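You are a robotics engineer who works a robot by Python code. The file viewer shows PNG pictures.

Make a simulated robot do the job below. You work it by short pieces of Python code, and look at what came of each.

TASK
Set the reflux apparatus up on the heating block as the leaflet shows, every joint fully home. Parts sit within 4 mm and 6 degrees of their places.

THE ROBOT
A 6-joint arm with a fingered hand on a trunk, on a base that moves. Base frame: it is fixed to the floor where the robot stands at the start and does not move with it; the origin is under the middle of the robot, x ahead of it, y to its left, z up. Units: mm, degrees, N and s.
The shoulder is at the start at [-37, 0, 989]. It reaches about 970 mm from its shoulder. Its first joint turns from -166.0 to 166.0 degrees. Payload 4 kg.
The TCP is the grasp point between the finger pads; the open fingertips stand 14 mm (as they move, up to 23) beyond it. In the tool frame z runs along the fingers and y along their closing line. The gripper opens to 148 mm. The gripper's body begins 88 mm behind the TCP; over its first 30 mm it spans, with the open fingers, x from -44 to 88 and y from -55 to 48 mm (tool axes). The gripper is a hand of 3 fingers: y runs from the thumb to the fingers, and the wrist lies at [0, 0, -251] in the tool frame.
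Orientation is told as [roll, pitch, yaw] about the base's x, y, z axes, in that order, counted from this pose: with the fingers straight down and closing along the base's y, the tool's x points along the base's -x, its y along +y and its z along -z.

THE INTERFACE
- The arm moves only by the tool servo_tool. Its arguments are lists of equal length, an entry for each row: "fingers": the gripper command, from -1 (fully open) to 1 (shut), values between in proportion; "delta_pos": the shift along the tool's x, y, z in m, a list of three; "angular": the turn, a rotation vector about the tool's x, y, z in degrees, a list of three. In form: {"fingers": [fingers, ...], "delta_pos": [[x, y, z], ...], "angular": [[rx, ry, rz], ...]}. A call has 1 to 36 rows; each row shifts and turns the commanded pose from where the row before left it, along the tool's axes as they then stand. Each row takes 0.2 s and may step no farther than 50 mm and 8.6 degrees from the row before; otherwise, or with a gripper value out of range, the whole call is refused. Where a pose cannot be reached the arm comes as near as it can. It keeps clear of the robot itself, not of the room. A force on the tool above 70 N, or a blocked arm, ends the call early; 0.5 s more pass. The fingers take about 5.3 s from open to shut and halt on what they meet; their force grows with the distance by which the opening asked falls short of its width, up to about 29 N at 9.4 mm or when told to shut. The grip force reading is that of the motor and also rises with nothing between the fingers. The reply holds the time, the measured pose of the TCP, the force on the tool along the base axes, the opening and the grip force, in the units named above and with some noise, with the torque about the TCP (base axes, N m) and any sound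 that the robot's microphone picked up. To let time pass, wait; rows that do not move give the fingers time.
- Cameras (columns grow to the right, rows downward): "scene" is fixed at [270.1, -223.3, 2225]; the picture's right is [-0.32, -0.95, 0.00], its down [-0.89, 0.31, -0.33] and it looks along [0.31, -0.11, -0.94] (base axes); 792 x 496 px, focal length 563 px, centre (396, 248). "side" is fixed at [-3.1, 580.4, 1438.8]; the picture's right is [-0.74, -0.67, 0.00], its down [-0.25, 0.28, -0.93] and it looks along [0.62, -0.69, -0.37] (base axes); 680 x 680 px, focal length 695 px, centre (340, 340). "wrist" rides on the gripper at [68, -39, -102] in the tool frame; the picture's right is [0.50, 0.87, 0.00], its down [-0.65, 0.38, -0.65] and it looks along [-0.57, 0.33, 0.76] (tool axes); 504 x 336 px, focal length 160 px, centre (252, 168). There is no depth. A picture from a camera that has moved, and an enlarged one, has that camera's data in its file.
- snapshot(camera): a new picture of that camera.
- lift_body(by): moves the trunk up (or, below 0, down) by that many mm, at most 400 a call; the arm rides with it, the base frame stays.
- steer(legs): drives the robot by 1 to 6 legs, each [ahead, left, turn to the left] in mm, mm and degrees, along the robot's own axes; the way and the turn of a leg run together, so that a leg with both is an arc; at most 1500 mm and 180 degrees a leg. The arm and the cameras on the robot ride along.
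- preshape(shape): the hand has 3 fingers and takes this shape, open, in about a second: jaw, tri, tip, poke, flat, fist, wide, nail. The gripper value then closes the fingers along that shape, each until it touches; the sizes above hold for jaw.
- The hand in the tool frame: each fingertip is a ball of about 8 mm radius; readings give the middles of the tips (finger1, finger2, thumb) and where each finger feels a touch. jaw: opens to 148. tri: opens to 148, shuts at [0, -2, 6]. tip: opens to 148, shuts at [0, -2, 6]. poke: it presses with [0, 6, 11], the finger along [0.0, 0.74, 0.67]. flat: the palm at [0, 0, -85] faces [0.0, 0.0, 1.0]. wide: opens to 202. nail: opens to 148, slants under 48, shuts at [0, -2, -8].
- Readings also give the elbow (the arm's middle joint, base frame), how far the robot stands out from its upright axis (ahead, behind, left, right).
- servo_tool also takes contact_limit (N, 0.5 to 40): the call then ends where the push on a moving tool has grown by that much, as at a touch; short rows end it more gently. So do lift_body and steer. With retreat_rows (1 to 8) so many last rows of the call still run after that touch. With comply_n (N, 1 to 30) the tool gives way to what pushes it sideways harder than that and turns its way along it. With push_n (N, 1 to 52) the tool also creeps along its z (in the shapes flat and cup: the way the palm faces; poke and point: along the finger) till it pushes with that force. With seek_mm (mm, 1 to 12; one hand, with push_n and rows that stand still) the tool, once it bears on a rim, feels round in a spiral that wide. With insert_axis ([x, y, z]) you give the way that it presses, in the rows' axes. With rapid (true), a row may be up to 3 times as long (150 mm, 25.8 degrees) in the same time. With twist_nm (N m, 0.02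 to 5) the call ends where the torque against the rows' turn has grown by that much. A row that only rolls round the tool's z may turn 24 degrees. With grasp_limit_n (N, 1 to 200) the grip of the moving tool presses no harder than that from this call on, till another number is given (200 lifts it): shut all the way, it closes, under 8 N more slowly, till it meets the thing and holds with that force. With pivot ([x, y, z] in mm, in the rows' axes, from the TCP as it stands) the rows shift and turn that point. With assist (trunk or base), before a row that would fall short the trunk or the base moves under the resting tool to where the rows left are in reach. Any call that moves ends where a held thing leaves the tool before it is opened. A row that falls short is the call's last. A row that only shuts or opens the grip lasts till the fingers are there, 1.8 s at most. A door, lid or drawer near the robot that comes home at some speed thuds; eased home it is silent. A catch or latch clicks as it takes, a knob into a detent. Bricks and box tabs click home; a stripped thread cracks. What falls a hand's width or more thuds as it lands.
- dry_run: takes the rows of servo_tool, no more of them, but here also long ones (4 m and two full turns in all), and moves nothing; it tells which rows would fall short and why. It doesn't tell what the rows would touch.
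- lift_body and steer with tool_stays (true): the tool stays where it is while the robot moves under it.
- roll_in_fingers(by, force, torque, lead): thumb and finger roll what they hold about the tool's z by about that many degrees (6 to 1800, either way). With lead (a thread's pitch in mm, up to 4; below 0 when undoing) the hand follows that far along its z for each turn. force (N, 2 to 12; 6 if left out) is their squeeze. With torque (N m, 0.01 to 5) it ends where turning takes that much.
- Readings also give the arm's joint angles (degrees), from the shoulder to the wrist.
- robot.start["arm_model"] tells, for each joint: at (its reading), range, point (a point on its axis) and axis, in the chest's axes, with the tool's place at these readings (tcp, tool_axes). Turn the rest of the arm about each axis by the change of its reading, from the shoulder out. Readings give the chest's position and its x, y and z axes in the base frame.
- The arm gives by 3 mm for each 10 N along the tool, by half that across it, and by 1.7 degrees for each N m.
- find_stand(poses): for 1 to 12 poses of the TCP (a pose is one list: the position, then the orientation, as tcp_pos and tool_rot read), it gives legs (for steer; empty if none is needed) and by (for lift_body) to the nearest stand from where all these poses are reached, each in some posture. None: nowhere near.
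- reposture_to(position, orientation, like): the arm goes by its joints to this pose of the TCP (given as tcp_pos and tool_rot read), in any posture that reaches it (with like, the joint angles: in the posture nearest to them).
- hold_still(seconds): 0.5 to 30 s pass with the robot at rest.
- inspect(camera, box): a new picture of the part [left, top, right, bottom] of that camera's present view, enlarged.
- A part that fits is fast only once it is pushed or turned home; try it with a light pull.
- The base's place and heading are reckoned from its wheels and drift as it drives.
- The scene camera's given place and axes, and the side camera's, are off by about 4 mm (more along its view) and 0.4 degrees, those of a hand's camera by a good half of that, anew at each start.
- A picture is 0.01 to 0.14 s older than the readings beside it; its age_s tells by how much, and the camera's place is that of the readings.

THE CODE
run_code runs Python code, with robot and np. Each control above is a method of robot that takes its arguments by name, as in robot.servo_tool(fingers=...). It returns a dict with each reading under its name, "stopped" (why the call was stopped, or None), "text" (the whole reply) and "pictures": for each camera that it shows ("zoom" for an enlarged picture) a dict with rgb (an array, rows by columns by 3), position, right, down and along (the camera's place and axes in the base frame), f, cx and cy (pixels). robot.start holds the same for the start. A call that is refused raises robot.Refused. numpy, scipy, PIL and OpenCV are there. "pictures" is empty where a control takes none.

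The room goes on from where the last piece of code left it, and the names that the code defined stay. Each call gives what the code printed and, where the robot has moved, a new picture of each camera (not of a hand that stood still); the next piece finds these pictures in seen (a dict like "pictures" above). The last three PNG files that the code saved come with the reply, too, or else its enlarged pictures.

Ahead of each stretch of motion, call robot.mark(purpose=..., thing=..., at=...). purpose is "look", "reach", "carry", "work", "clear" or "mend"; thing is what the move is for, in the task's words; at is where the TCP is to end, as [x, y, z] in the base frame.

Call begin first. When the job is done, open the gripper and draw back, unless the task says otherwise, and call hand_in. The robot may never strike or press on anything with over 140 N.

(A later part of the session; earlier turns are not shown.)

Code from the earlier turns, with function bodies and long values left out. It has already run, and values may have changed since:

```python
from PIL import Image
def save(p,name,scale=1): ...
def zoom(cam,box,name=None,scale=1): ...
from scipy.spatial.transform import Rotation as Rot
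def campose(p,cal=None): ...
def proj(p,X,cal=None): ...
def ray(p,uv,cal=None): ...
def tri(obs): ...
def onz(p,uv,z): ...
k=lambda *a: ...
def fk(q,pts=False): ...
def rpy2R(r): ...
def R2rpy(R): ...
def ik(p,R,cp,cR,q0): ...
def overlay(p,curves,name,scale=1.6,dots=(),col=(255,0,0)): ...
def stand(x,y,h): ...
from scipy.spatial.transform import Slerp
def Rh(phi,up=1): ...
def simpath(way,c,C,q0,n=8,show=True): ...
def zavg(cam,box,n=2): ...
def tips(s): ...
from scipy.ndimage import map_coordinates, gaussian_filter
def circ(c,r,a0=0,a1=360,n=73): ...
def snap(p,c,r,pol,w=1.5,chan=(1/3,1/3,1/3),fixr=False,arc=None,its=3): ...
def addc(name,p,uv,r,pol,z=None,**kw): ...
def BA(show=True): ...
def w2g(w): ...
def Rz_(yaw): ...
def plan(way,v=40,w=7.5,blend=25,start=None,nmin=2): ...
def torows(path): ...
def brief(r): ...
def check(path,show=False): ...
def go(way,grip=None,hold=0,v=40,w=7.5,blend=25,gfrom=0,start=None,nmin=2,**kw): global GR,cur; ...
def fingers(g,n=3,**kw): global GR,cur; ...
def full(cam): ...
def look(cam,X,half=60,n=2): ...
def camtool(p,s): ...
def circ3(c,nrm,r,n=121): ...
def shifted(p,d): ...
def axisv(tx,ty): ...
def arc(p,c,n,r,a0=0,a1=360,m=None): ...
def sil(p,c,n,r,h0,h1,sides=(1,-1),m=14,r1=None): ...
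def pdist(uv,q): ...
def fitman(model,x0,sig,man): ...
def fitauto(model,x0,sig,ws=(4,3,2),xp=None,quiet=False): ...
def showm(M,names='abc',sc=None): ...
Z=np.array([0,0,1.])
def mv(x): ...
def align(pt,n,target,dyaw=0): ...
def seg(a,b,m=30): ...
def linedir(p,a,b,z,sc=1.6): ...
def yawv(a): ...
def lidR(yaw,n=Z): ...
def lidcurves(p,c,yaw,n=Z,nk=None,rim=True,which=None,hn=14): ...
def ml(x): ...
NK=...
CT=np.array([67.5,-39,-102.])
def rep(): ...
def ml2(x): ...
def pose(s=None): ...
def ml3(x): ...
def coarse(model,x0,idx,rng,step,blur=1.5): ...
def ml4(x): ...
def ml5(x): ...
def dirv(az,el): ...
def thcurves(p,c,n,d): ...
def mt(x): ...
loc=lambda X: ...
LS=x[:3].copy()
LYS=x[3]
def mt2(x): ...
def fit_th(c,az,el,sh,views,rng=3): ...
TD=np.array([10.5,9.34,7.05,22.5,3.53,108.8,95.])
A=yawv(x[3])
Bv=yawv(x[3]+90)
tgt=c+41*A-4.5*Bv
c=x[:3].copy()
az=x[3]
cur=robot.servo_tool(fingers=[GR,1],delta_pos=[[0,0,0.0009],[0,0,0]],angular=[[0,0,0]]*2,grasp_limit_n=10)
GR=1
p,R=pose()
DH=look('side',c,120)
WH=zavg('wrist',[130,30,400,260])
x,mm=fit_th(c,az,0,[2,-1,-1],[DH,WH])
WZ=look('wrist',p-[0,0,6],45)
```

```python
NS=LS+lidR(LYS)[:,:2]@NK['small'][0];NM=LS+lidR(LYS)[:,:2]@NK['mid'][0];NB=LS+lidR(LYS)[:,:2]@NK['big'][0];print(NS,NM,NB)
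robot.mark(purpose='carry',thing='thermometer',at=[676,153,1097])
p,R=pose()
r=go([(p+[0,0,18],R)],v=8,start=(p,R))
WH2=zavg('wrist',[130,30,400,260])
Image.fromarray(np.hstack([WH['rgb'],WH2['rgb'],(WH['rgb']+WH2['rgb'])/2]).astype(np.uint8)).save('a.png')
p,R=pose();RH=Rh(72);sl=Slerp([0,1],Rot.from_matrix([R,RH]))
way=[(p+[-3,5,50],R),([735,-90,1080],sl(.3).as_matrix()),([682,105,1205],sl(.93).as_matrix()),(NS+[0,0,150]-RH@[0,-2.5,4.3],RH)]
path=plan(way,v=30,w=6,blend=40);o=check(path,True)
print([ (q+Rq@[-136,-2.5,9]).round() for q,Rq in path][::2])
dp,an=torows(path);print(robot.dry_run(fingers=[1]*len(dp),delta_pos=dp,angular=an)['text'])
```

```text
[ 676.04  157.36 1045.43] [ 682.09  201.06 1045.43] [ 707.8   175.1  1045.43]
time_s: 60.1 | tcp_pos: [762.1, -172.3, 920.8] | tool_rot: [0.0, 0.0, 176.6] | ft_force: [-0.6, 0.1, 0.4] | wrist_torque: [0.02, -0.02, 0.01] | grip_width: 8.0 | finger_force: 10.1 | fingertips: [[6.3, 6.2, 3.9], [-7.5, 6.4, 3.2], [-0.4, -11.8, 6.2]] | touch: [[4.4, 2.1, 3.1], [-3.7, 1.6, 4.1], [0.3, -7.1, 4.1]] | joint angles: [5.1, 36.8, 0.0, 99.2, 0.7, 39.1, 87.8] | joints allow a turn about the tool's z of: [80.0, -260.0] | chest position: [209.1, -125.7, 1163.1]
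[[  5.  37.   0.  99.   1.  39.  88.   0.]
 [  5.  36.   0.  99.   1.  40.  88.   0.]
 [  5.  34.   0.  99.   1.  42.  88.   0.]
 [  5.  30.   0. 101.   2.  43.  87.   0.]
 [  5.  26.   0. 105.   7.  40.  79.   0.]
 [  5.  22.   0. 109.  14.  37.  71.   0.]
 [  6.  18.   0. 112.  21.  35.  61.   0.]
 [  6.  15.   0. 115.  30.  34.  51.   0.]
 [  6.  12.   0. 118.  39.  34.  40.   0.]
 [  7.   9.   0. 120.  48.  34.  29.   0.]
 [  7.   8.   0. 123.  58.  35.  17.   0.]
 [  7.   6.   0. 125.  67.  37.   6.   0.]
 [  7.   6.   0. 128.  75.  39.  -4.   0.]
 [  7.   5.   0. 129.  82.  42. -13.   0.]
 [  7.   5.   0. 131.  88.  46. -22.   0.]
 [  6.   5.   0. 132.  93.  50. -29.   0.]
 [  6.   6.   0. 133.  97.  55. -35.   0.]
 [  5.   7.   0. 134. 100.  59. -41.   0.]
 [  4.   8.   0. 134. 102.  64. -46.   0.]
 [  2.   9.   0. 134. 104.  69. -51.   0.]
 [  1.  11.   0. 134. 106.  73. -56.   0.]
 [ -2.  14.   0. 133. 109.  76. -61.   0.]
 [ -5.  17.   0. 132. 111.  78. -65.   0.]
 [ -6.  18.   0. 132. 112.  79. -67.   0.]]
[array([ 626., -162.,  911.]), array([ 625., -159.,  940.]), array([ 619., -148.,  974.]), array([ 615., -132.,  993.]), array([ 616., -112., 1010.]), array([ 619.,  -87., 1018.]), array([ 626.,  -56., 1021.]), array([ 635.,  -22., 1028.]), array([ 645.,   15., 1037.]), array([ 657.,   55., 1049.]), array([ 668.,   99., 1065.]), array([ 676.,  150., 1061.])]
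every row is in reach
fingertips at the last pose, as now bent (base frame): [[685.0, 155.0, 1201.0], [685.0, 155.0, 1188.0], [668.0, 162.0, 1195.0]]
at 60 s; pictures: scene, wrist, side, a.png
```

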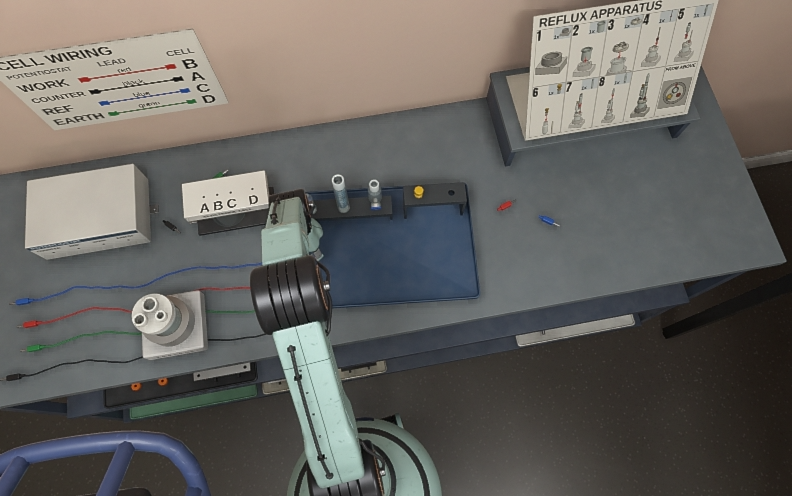

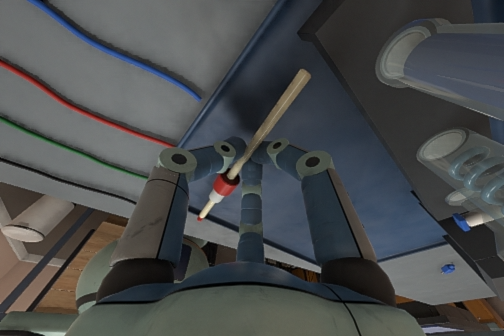

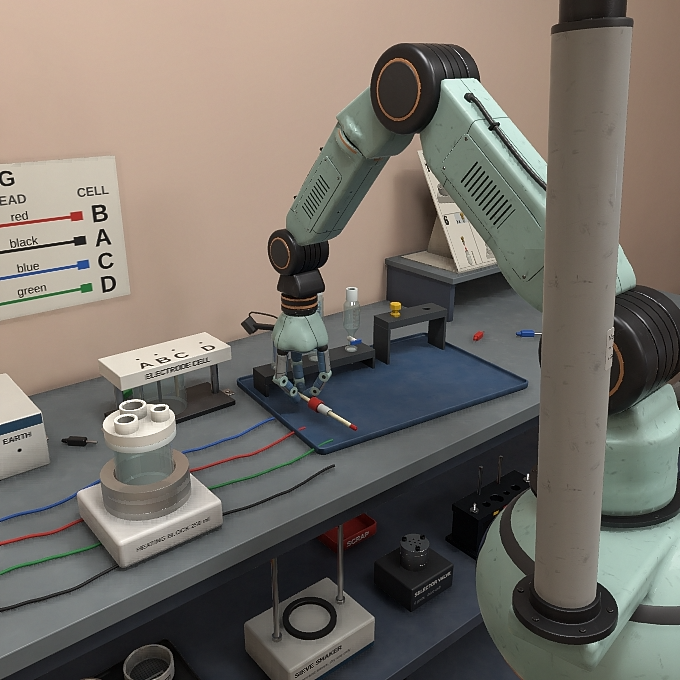

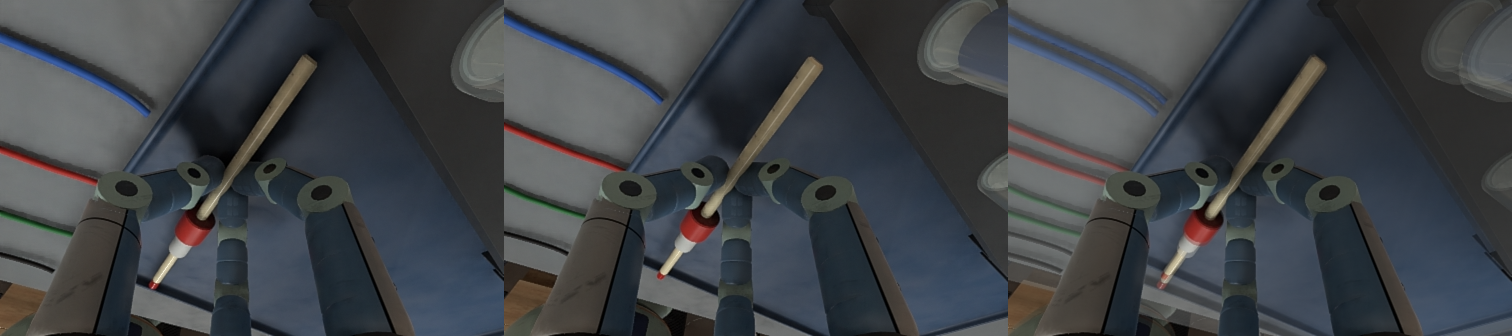

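```python
DH=look('side',c+[0,0,10],120)
def mth(x): 
    n=dirv(x[3],x[4]);return [(q,thcurves(q,x[:3],n,TD)) for q in (DH,shifted(WH2,x[5:8]))]
x0=coarse(mth,np.r_[725,-168.5,909,-3.2,6,2.5,-1.5,-1],[1,2,4],[1.5,2,3],.5)
x=fitauto(mth,x0,np.r_[1,1,2,2,2,.5,.5,.5],ws=(5,3,2));showm(mth(x)[:1],sc=1)
pt=np.array(WH2['position'])+x[5:8]-R@CT-1.2*np.array(WH2['right'])
cT=R.T@(x[:3]-pt);nT=R.T@dirv(x[3],x[4]);print(cT,nT)
ax=np.cross(RH@nT,Z);RH2=Rot.from_rotvec(ax/np.linalg.norm(ax)*np.arcsin(np.linalg.norm(ax))).as_matrix()@RH
end=NS+[-3,-1,16]-RH2@(cT-95*nT);sl=Slerp([0,1],Rot.from_matrix([R,RH2]))
way=[(p+[-3,5,40],sl(.05).as_matrix()),([735,-100,1090],sl(.45).as_matrix()),([685,80,1212],sl(.95).as_matrix()),(end,RH2)]
path=plan(way,v=30,w=6,blend=40);print(check(path)[::3].round());print([ (q+Rq@(cT-95*nT)).round().tolist() for q,Rq in path][::2])
assert abs(x[4])<10
r=go(way,v=30,w=6,blend=40,hold=1,grasp_limit_n=14);rep()
```

```text
auto [ 725.13 -170.17  910.43   -2.81    6.03    3.27   -1.48   -0.95] sd [0.31 0.32 0.22 0.04 0.06 0.31 0.31 0.26]
[-39.79  -1.81   8.52] [ 0.99 -0.01 -0.11]
[[  5.  37.   0.  99.   1.  39.  88.   0.]
 [  7.  28.   0. 105.  10.  36.  74.   0.]
 [ 10.  19.   0. 115.  36.  33.  40.   0.]
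 [ 13.  12.   0. 121.  60.  39.   7.   0.]
 [ 13.   8.   0. 126.  77.  48. -17.   0.]
 [ 10.   7.   0. 130.  89.  60. -35.   0.]
 [  5.   9.   0. 131.  97.  71. -49.   0.]
 [ -5.  13.   0. 132. 107.  72. -60.   0.]]
[[628.0, -164.0, 902.0], [626.0, -164.0, 925.0], [625.0, -159.0, 948.0], [627.0, -150.0, 965.0], [633.0, -137.0, 983.0], [640.0, -115.0, 999.0], [647.0, -76.0, 1013.0], [655.0, -32.0, 1028.0], [665.0, 15.0, 1047.0], [674.0, 66.0, 1068.0], [674.0, 125.0, 1068.0], [673.0, 156.0, 1061.0]]
time_s: 65.1 | tcp_pos: [675.1, 150.7, 1196.8] | tool_rot: [-6.9, 84.1, -115.2] | ft_force: [0.8, 0.9, -0.6] | wrist_torque: [-0.02, 0.01, 0.02] | grip_width: 8.2 | finger_force: 13.7 | fingertips: [[5.8, 4.2, 4.5], [-5.9, 6.2, 4.0], [0.2, -11.6, 6.5]] | touch: [[2.1, 2.7, 3.0], [-3.8, 2.2, 3.6], [0.9, -7.4, 3.7]] | joint angles: [-6.5, 13.8, 0.0, 131.4, 108.6, 72.4, -61.2] | joints allow a turn about the tool's z of: [230.0, -110.0] | chest position: [209.0, -125.8, 1163.1]
tcp [ 675.1  150.7 1196.8] via cam [ 675.06  150.11 1196.67] fk [ 675.51  151.39 1196.96]
at 65 s; pictures: scene, wrist, side, a.png
```

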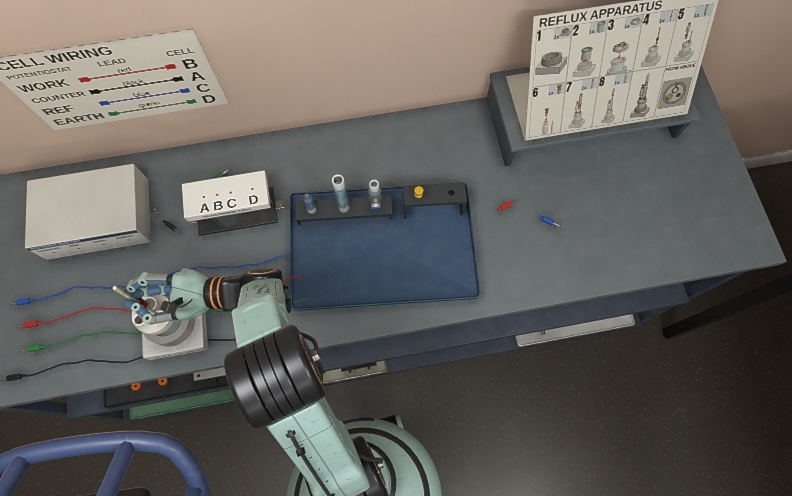

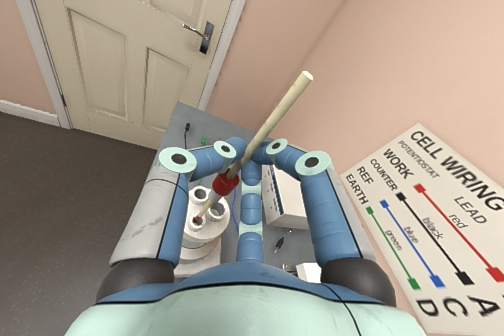

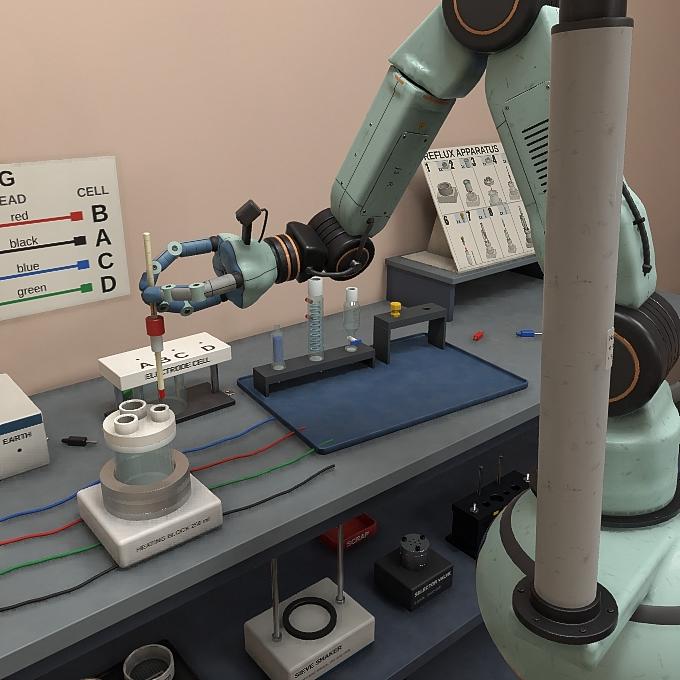

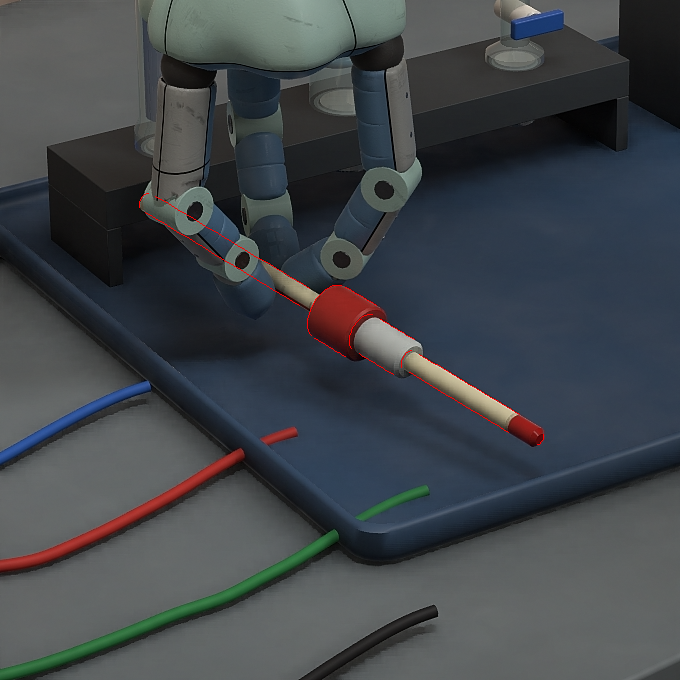

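```python
def camshift(Wp,curvefn,s0=(2.5,0,-1),rng=3):
    m=lambda x:[(shifted(Wp,x),curvefn(shifted(Wp,x)))]
    x0=coarse(m,np.array(s0,float),[0,1,2],[rng,rng,1],1)
    return fitauto(m,x0,np.array([2,2,1.]),ws=(4,3,2),xp=s0,quiet=True)
def meas_th(c0,t0=(0,0),rng=4):
    global mth
    Dp=look('side',c0+[0,0,-5],125);Wp=zavg('wrist',[150,165,270,245]);Wq=zavg('wrist',[220,60,340,140]);Sp=look('scene',c0,60)
    lc=lambda q:lidcurves(q,LS,LYS)
    sh=camshift(Wp,lc)
    def mth(x):
        n=axisv(x[3],x[4]);c=x[:3];W1=shifted(Wp,x[5:8]);W2_=shifted(Wq,x[5:8])
        top=lambda q:sil(q,c,n,3.53,62,106,m=25)+[arc(q,c+108.8*n,n,3.4,90,270,12)]
        return [(Dp,thcurves(Dp,c,n,TD)),(W1,thcurves(W1,c,n,TD)+lc(W1)),(Sp,top(Sp)),(W2_,top(W2_))]
    x0=coarse(mth,np.r_[c0,t0,sh],[0,1],rng,1)
    x0=coarse(mth,x0,[3,4],2,.5);x0=coarse(mth,x0,[0,1,2],[1,1,2],.5)
    x=fitauto(mth,x0,np.r_[3,3,3,2,2,2,2,1],ws=(5,3,2,2));n=axisv(x[3],x[4])
    print('bulb',x[:3]-95*n-NS,'cone tip',x[:3]-32*n-NS,'collar',x[:3]-NS);return x
x=meas_th(NS+[2,0,111]);showm(mth(x))
```

```text
auto [ 673.17  153.28 1155.77    0.97   -0.89    1.49   -2.09    1.92] sd [0.03 0.02 0.07 0.02 0.02 0.04 0.05 0.08]
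bulb [-4.46 -2.6  15.37] cone tip [-3.4  -3.58 78.35] collar [ -2.86  -4.08 110.34]
at 65 s; pictures: a.png, b.png, c.png
```

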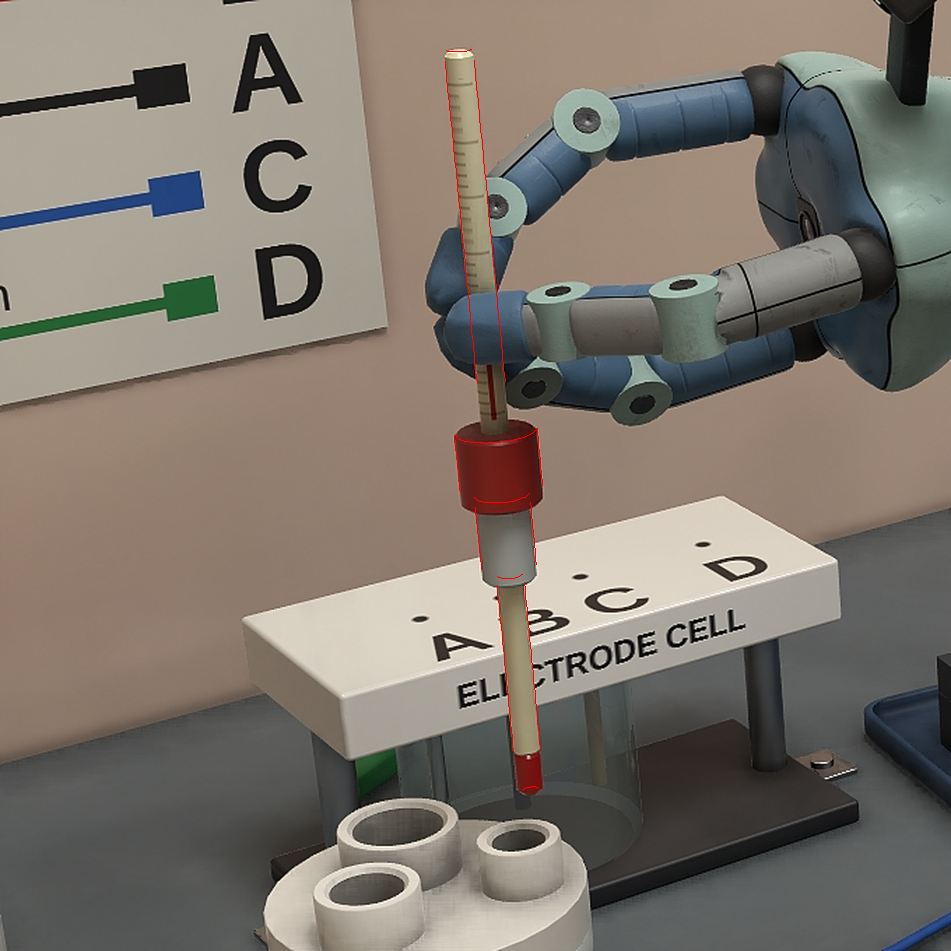

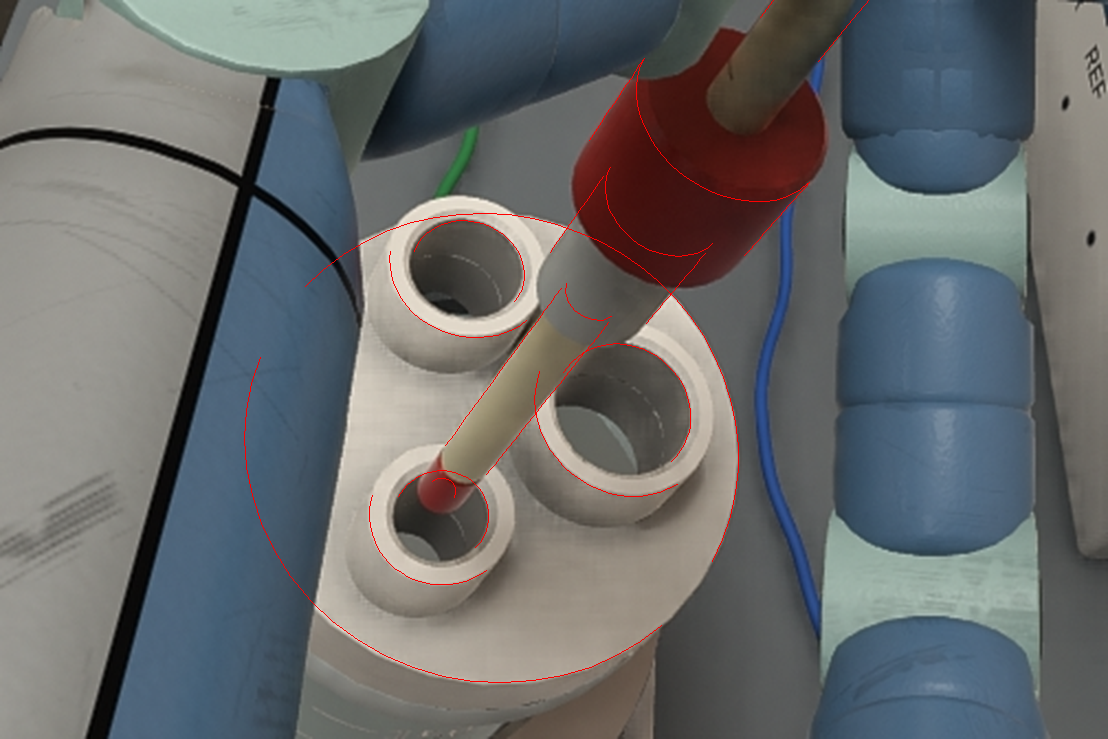

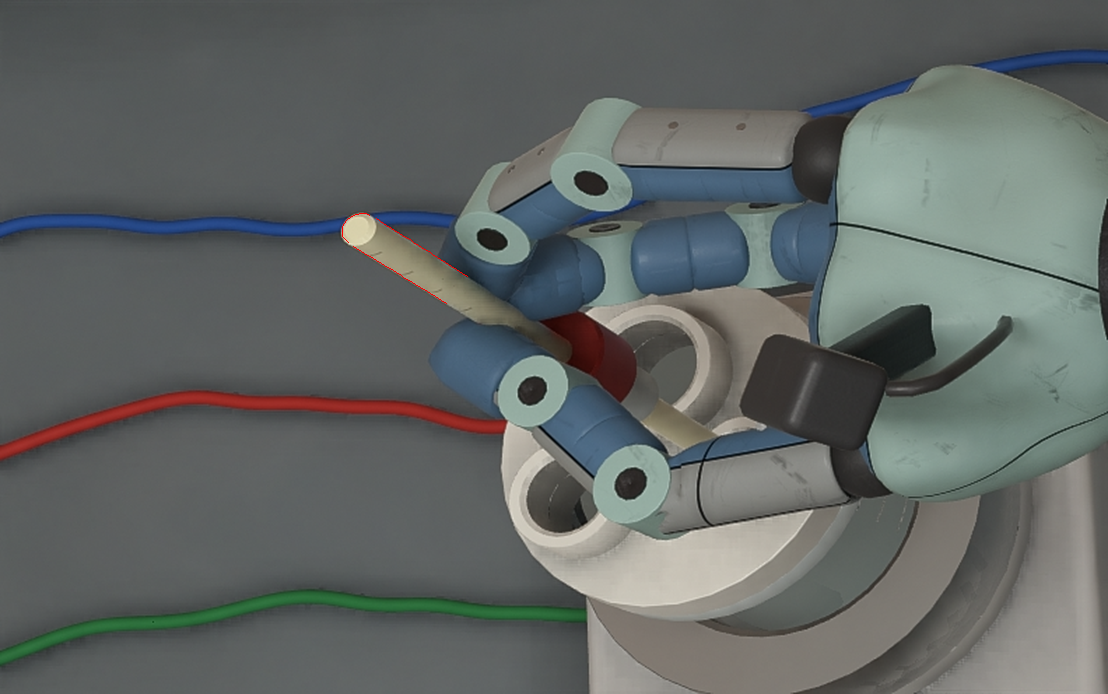

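```python
xth=x.copy();n=axisv(x[3],x[4]);c=x[:3]
Dz=look('side',c+[0,0,25],30,n=4);u,v=proj(Dz,c+[0,0,30])[0]
im=Image.fromarray(Dz['rgb'].astype(np.uint8)).crop((int(u-50),int(v-170),int(u+50),int(v+90))).resize((400,1040),Image.LANCZOS)
a=zavg('scene',[620,60,712,122],4);im2=Image.fromarray(a['rgb'].astype(np.uint8)).crop((170,190,270,330)).resize((743,1040),Image.LANCZOS)
o=Image.new('RGB',(1143,1040));o.paste(im,(0,0));o.paste(im2,(400,0));o.save('a.png')
azs=np.arange(80,221,5)
red=[]
for az_ in azs:
    uv=proj(Dz,c+3.6*yawv(az_)+np.outer(np.linspace(14,24,10),n));v=[map_coordinates(Dz['rgb'][...,k_],[uv[:,1]-.5,uv[:,0]-.5],order=1).mean() for k_ in range(3)];red.append(v[0]/v[1])
print(dict(zip(azs.tolist(),np.round(red,2).tolist())))
```

```text
{80: 1.18, 85: 1.19, 90: 1.18, 95: 1.18, 100: 1.18, 105: 1.17, 110: 1.17, 115: 1.17, 120: 1.17, 125: 1.17, 130: 1.17, 135: 1.26, 140: 3.68, 145: 5.5, 150: 5.8, 155: 4.9, 160: 1.33, 165: 1.16, 170: 1.15, 175: 1.15, 180: 1.15, 185: 1.15, 190: 1.15, 195: 1.15, 200: 1.15, 205: 1.14, 210: 1.13, 215: 1.11, 220: 1.09}
at 65 s; pictures: a.png
```

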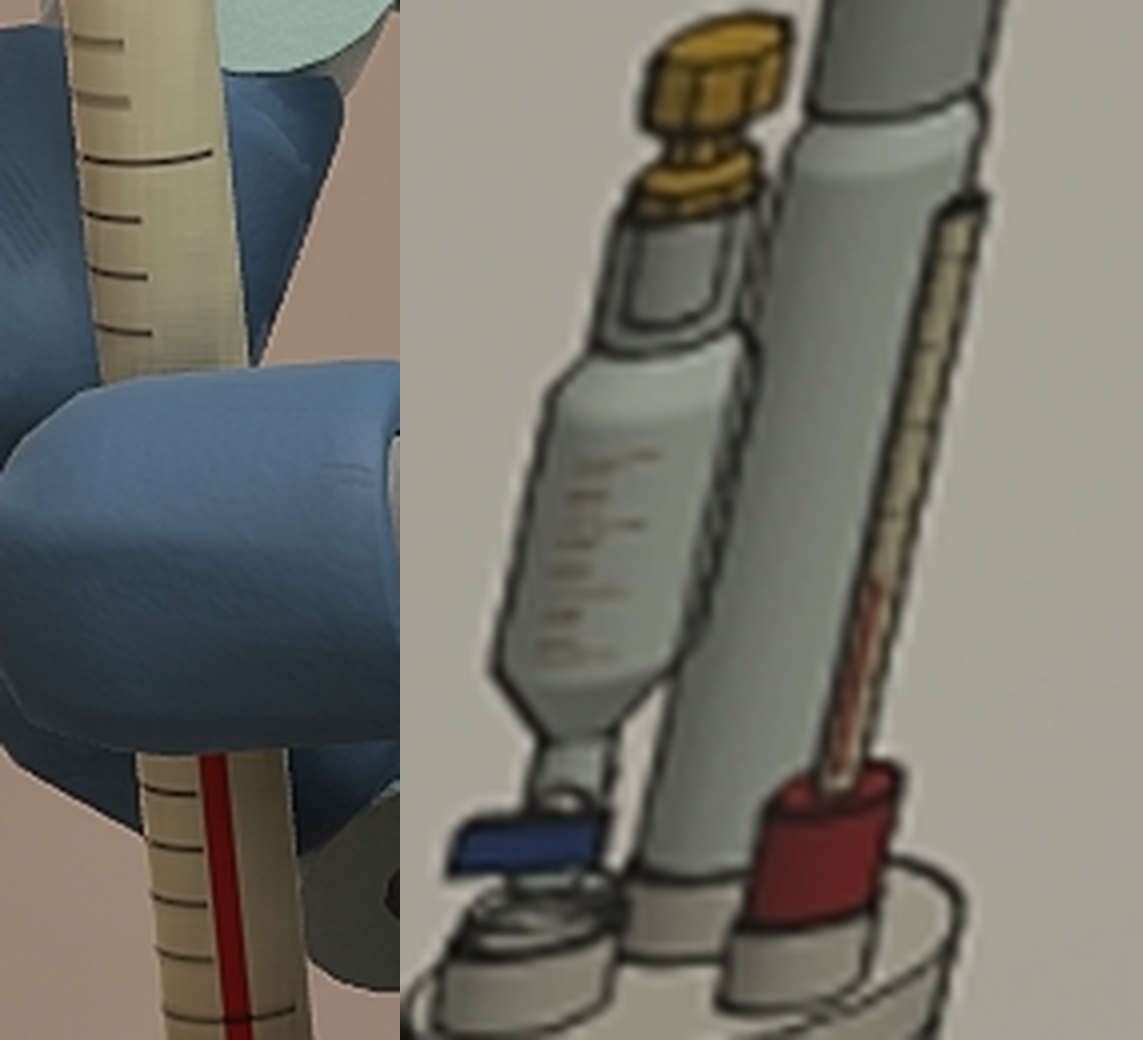

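```python
tp,tR=align(c-95*n,n,NS+[0,0,3],23.6)
r=go([(tp,tR)],v=8,w=5,hold=1);rep()
x=meas_th(NS+[0,0,98],rng=3);showm(mth(x)[:2],sc=1.3)
```

```text
time_s: 66.7 | tcp_pos: [677.4, 157.3, 1183.6] | tool_rot: [1.7, 83.8, -82.5] | ft_force: [0.1, -0.1, -0.5] | wrist_torque: [0.01, 0.01, -0.01] | grip_width: 8.1 | finger_force: 13.7 | fingertips: [[5.8, 4.2, 4.5], [-5.9, 6.2, 4.0], [0.2, -11.6, 6.5]] | touch: [[3.4, 1.7, 4.0], [-4.4, 2.9, 3.9], [-0.4, -7.3, 3.1]] | joint angles: [-4.4, 25.9, 0.0, 111.6, 84.7, 85.6, -52.5] | joints allow a turn about the tool's z of: [220.0, -120.0] | chest position: [209.4, -125.7, 1163.1]
tcp [ 677.4  157.3 1183.6] via cam [ 677.32  155.41 1185.41] fk [ 677.71  157.42 1184.19]
auto [ 675.81  156.8  1142.43    0.33   -0.07    2.56   -1.32    0.37] sd [0.03 0.02 0.08 0.02 0.02 0.03 0.05 0.09]
bulb [-0.77 -0.45  2.01] cone tip [-0.41 -0.52 65.01] collar [-0.23 -0.56 97.01]
at 67 s; pictures: scene, wrist, side, a.png, b.png
```

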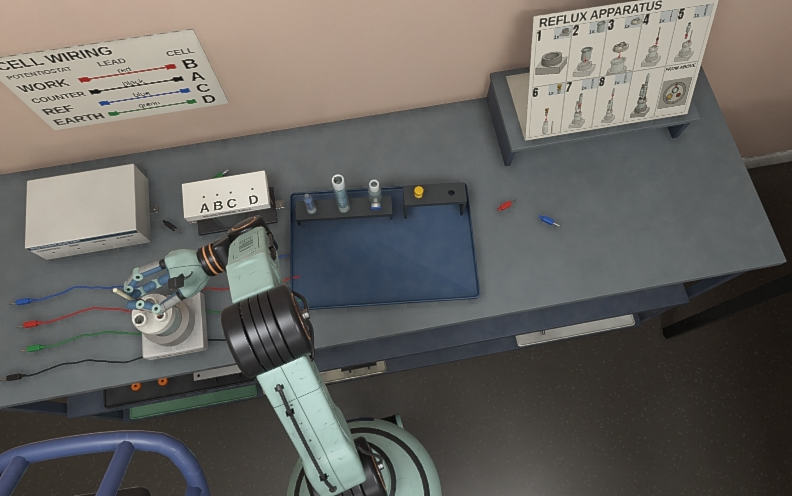

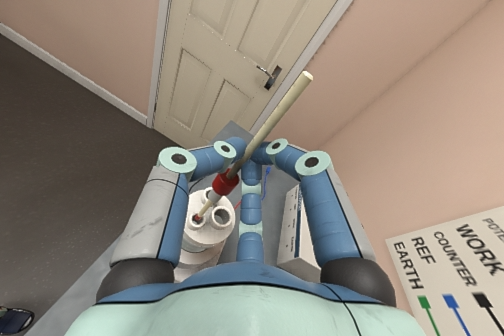

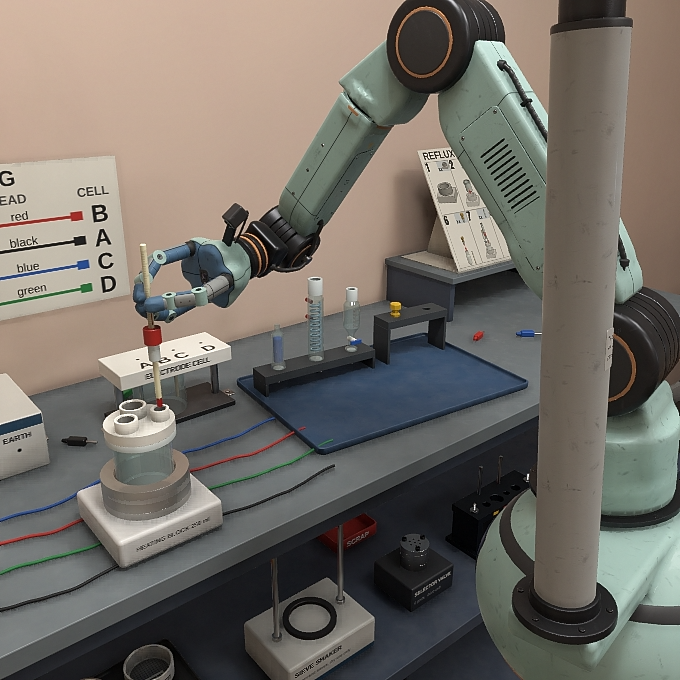

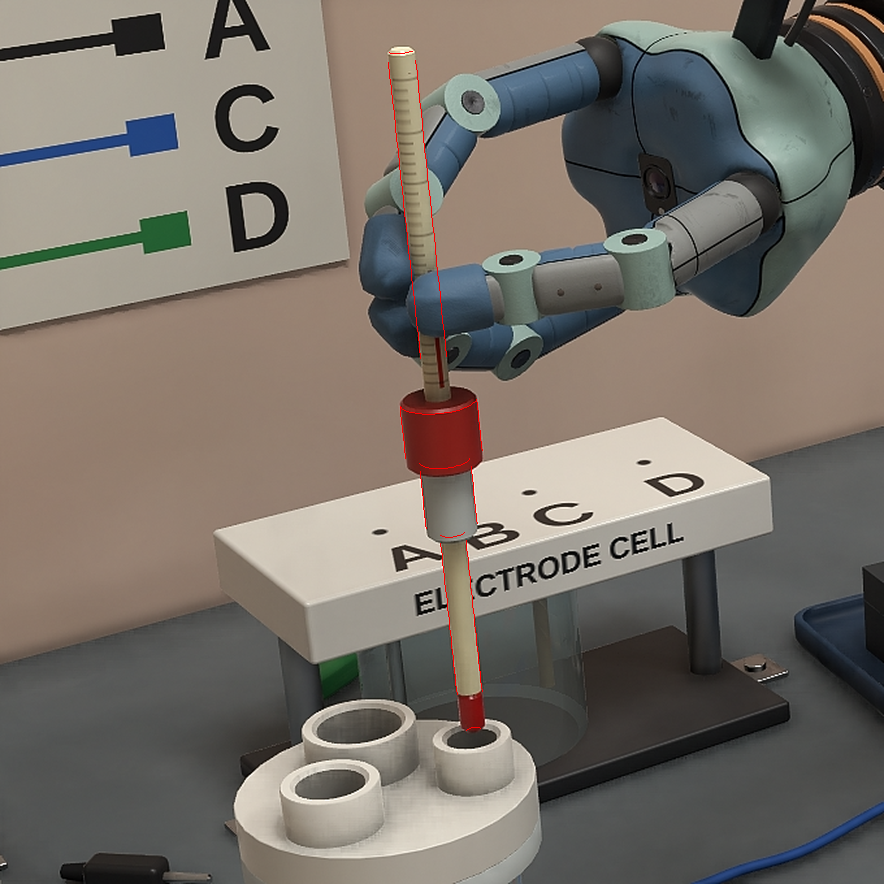

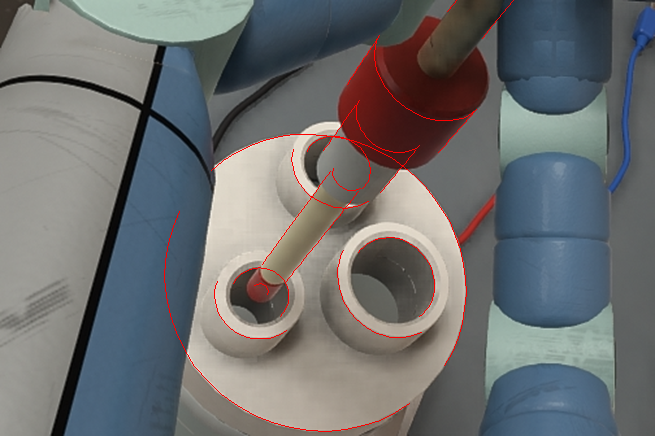

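```python
n=axisv(x[3],x[4]);c=x[:3]
tp,tR=align(c-32*n,n,NS+[0,0,4])
r=go([(tp,tR)],v=14,w=5,hold=1);rep()
x=meas_th(NS+[0,0,36],rng=2);showm(mth(x)[:2],sc=1.5)
```

```text
time_s: 68.5 | tcp_pos: [677.3, 157.0, 1120.9] | tool_rot: [5.4, 83.5, -78.9] | ft_force: [-0.7, -0.6, -0.3] | wrist_torque: [0.02, -0.01, 0.02] | grip_width: 8.1 | finger_force: 14.0 | fingertips: [[5.8, 4.2, 4.5], [-5.9, 6.2, 4.0], [0.2, -11.6, 6.5]] | touch: [[2.5, 2.4, 2.8], [-2.9, 1.9, 3.2], [-0.2, -7.3, 3.3]] | joint angles: [-4.3, 33.1, 0.0, 112.3, 85.5, 84.7, -60.8] | joints allow a turn about the tool's z of: [230.0, -110.0] | chest position: [209.1, -125.7, 1163.1]
tcp [ 677.3  157.  1120.9] via cam [ 677.67  157.55 1122.05] fk [ 678.23  157.05 1122.5 ]
auto [ 675.94  156.93 1080.54   -0.08   -0.05    1.97   -2.94    0.42] sd [0.04 0.03 0.15 0.02 0.03 0.04 0.1  0.16]
bulb [  0.03  -0.35 -59.89] cone tip [-0.05 -0.41  3.11] collar [-0.1  -0.44 35.11]
at 69 s; pictures: scene, wrist, side, a.png, b.png
```

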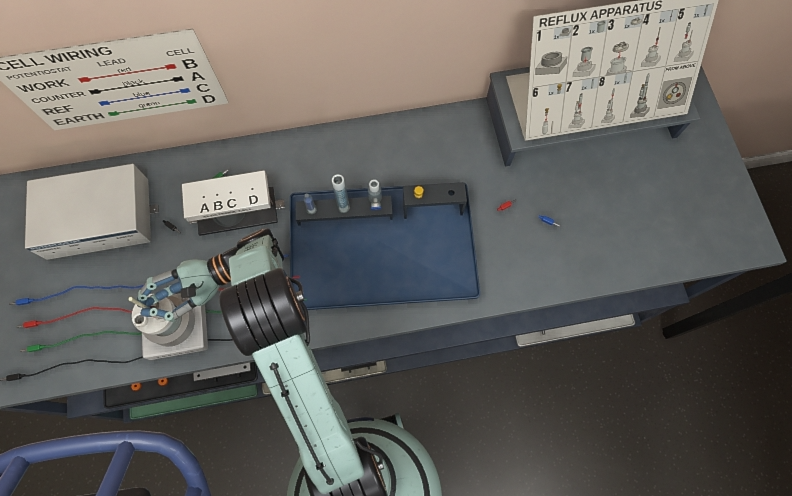

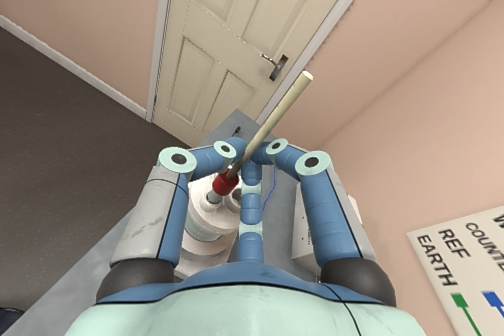

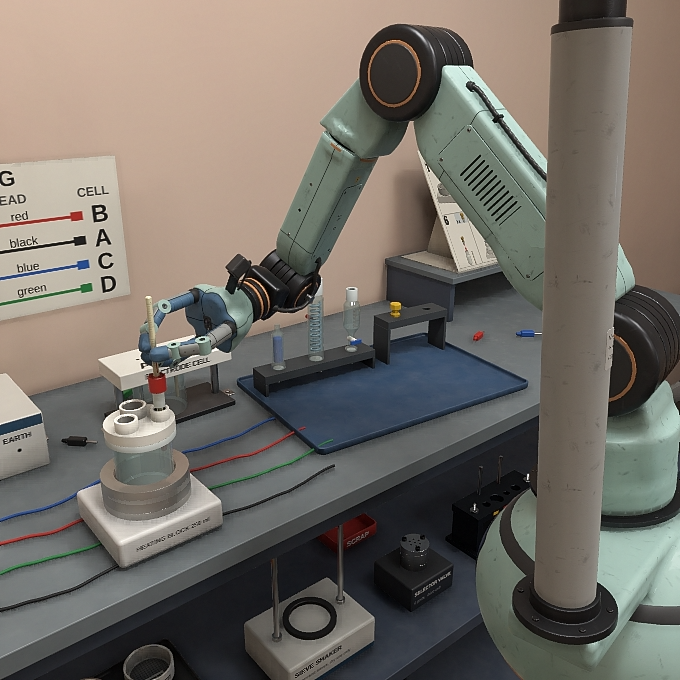

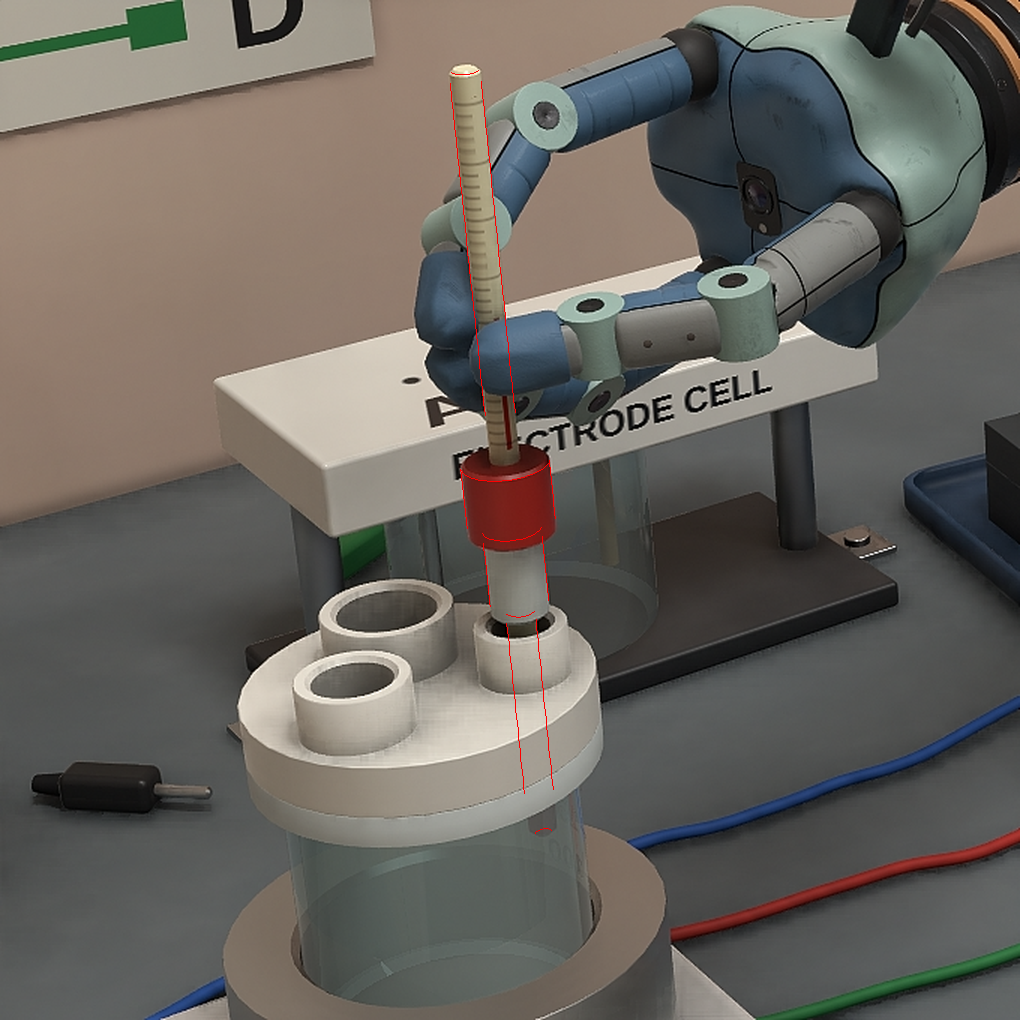

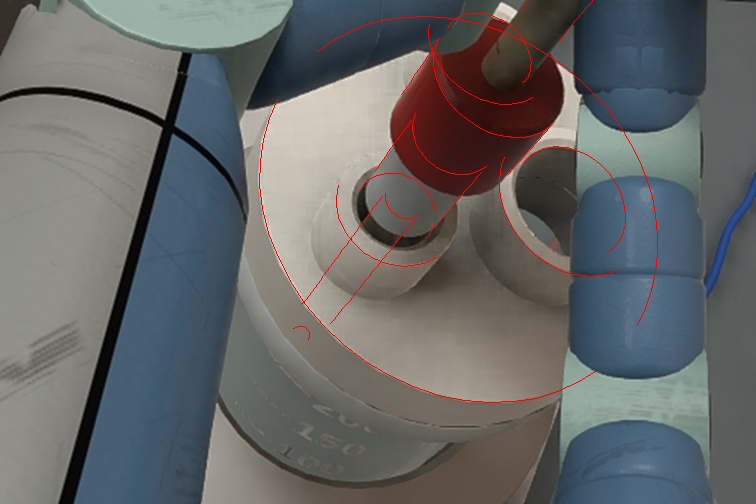

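```python
robot.mark(purpose='work',thing='thermometer',at=[677,157,1097])
p,R=pose()
r=go([(p+[0.05,0.45,-2.5],R),(p+[0.05,0.45,-29],R)],v=3.5,start=(p,R),contact_limit=4.5);rep();print(p)
x=meas_th(NS+[0,0,10],rng=1);Dz=look('side',NS+[0,0,10],30);save(Dz,'a.png',1.5)
```

```text
time_s: 71.3 | tcp_pos: [677.6, 158.6, 1096.3] | tool_rot: [5.4, 83.6, -79.0] | ft_force: [1.1, -0.1, 1.6] | wrist_torque: [0.0, 0.03, 0.02] | grip_width: 7.9 | finger_force: 13.5 | fingertips: [[5.8, 4.2, 4.5], [-5.9, 6.2, 4.0], [0.2, -11.6, 6.5]] | touch: [[2.9, 3.3, 3.6], [-2.7, 1.7, 2.9], [-0.9, -7.1, 3.0]] | joint angles: [-4.4, 36.3, 0.0, 111.9, 85.8, 84.5, -63.6] | joints allow a turn about the tool's z of: [230.0, -100.0] | chest position: [209.0, -125.8, 1163.1] | stopped in row 11: the force on the tool changed by as much as was asked; the commanded pose now lies on the row's line, as far along as the tool got
tcp [ 677.6  158.6 1096.3] via cam [ 677.81  157.23 1097.31] fk [ 678.5   157.97 1098.14]
[ 677.86  157.17 1121.99]
auto [ 676.08  157.61 1057.58   -0.14   -0.16    2.08   -2.83    2.1 ] sd [0.04 0.05 0.06 0.03 0.05 0.04 0.06 0.07]
bulb [  0.28   0.51 -82.85] cone tip [  0.12   0.33 -19.85] collar [ 0.04  0.24 12.15]
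at 71 s; pictures: scene, wrist, side, a.png
```

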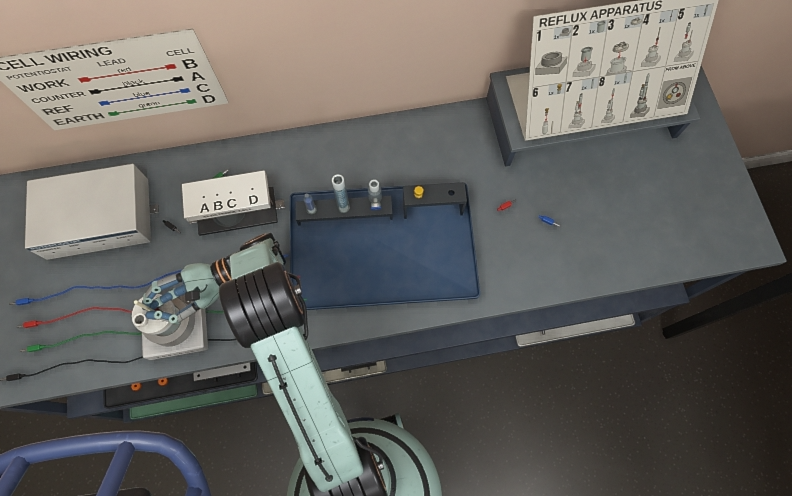

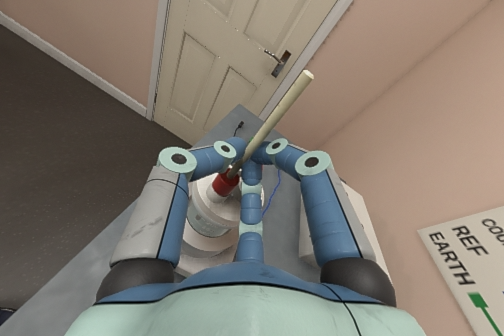

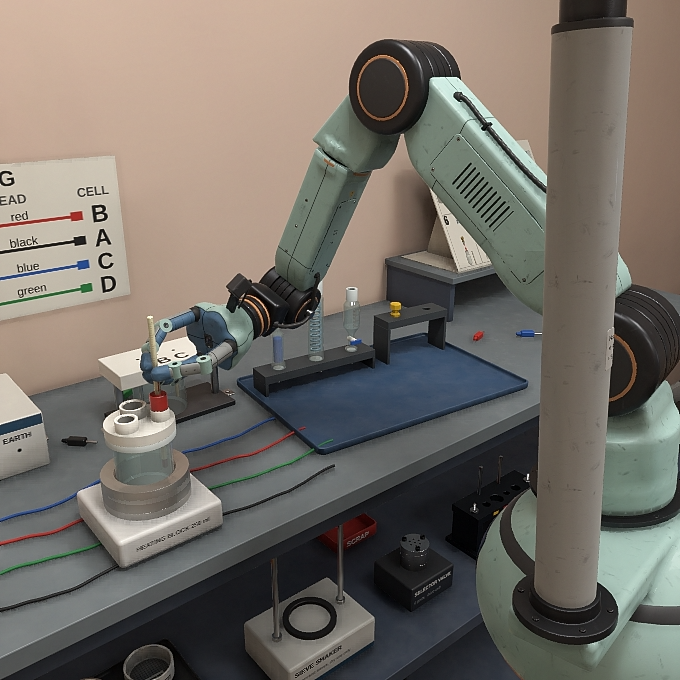

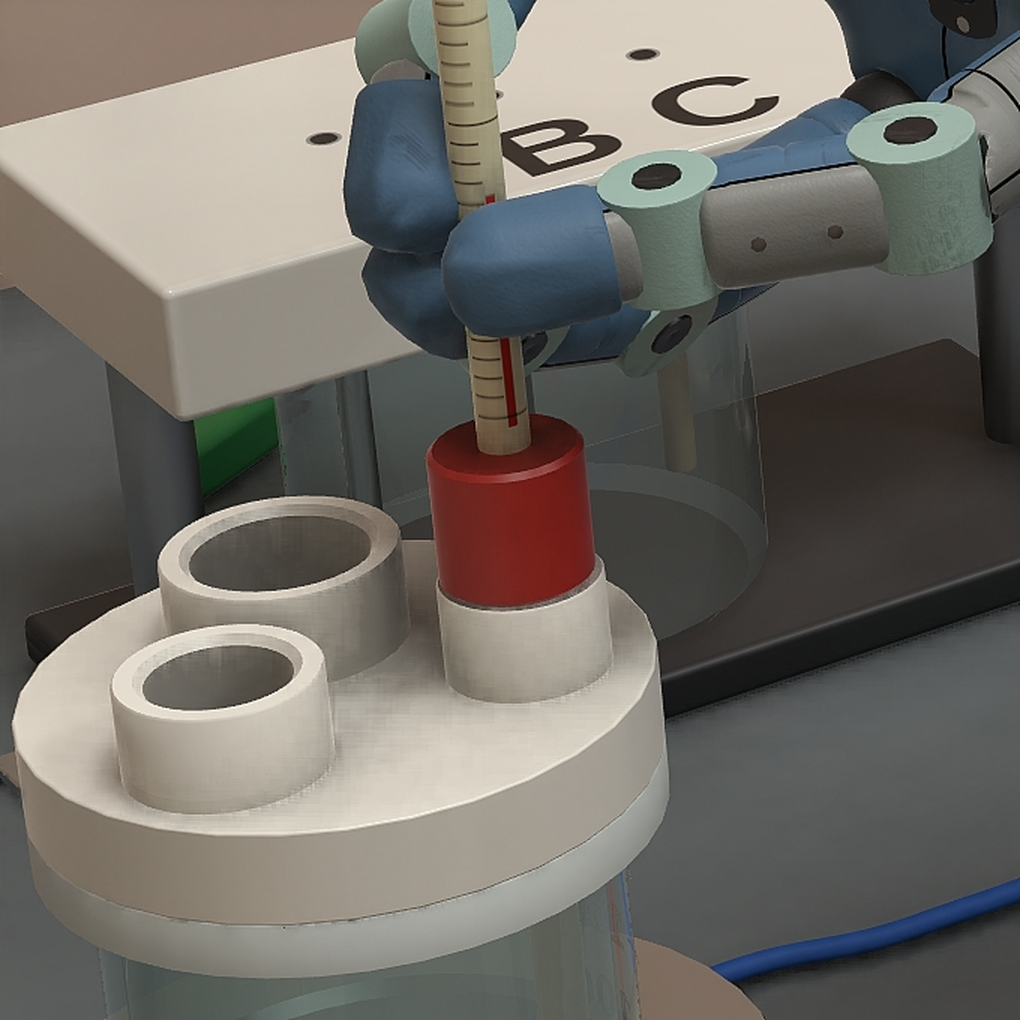

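```python
p,R=pose()
r=go([(p+[0,0,-1.2],R)],start=(p,R),nmin=1,hold=2)
Dz2=look('side',NS+[0,0,10],30)
Image.fromarray(np.hstack([Dz['rgb'][250:500,240:460],Dz2['rgb'][250:500,240:460]]).astype(np.uint8)).resize((1320,750),Image.LANCZOS).save('a.png')
SR=zavg('scene',[296,160,430,230],4);save(SR,'b.png',2)
DR=zavg('side',[262,268,375,381],4);save(DR,'c.png',1.8)
```

```text
time_s: 71.9 | tcp_pos: [677.4, 158.5, 1095.9] | tool_rot: [5.6, 83.5, -78.8] | ft_force: [0.8, -0.3, 3.4] | mean force: [0.15, 0.52, 3.18] | wrist_torque: [0.02, 0.03, 0.01] | grip_width: 8.0 | finger_force: 13.5 | fingertips: [[6.7, 5.5, 3.6], [-5.7, 5.6, 2.6], [0.2, -11.6, 6.5]] | touch: [[3.5, 2.1, 3.0], [-2.6, 1.2, 3.2], [0.1, -6.8, 2.6]] | joint angles: [-4.4, 36.4, 0.0, 111.9, 85.8, 84.5, -63.7] | joints allow a turn about the tool's z of: [230.0, -100.0] | chest position: [208.9, -125.8, 1163.1]
at 72 s; pictures: scene, wrist, side, a.png, b.png, c.png
```

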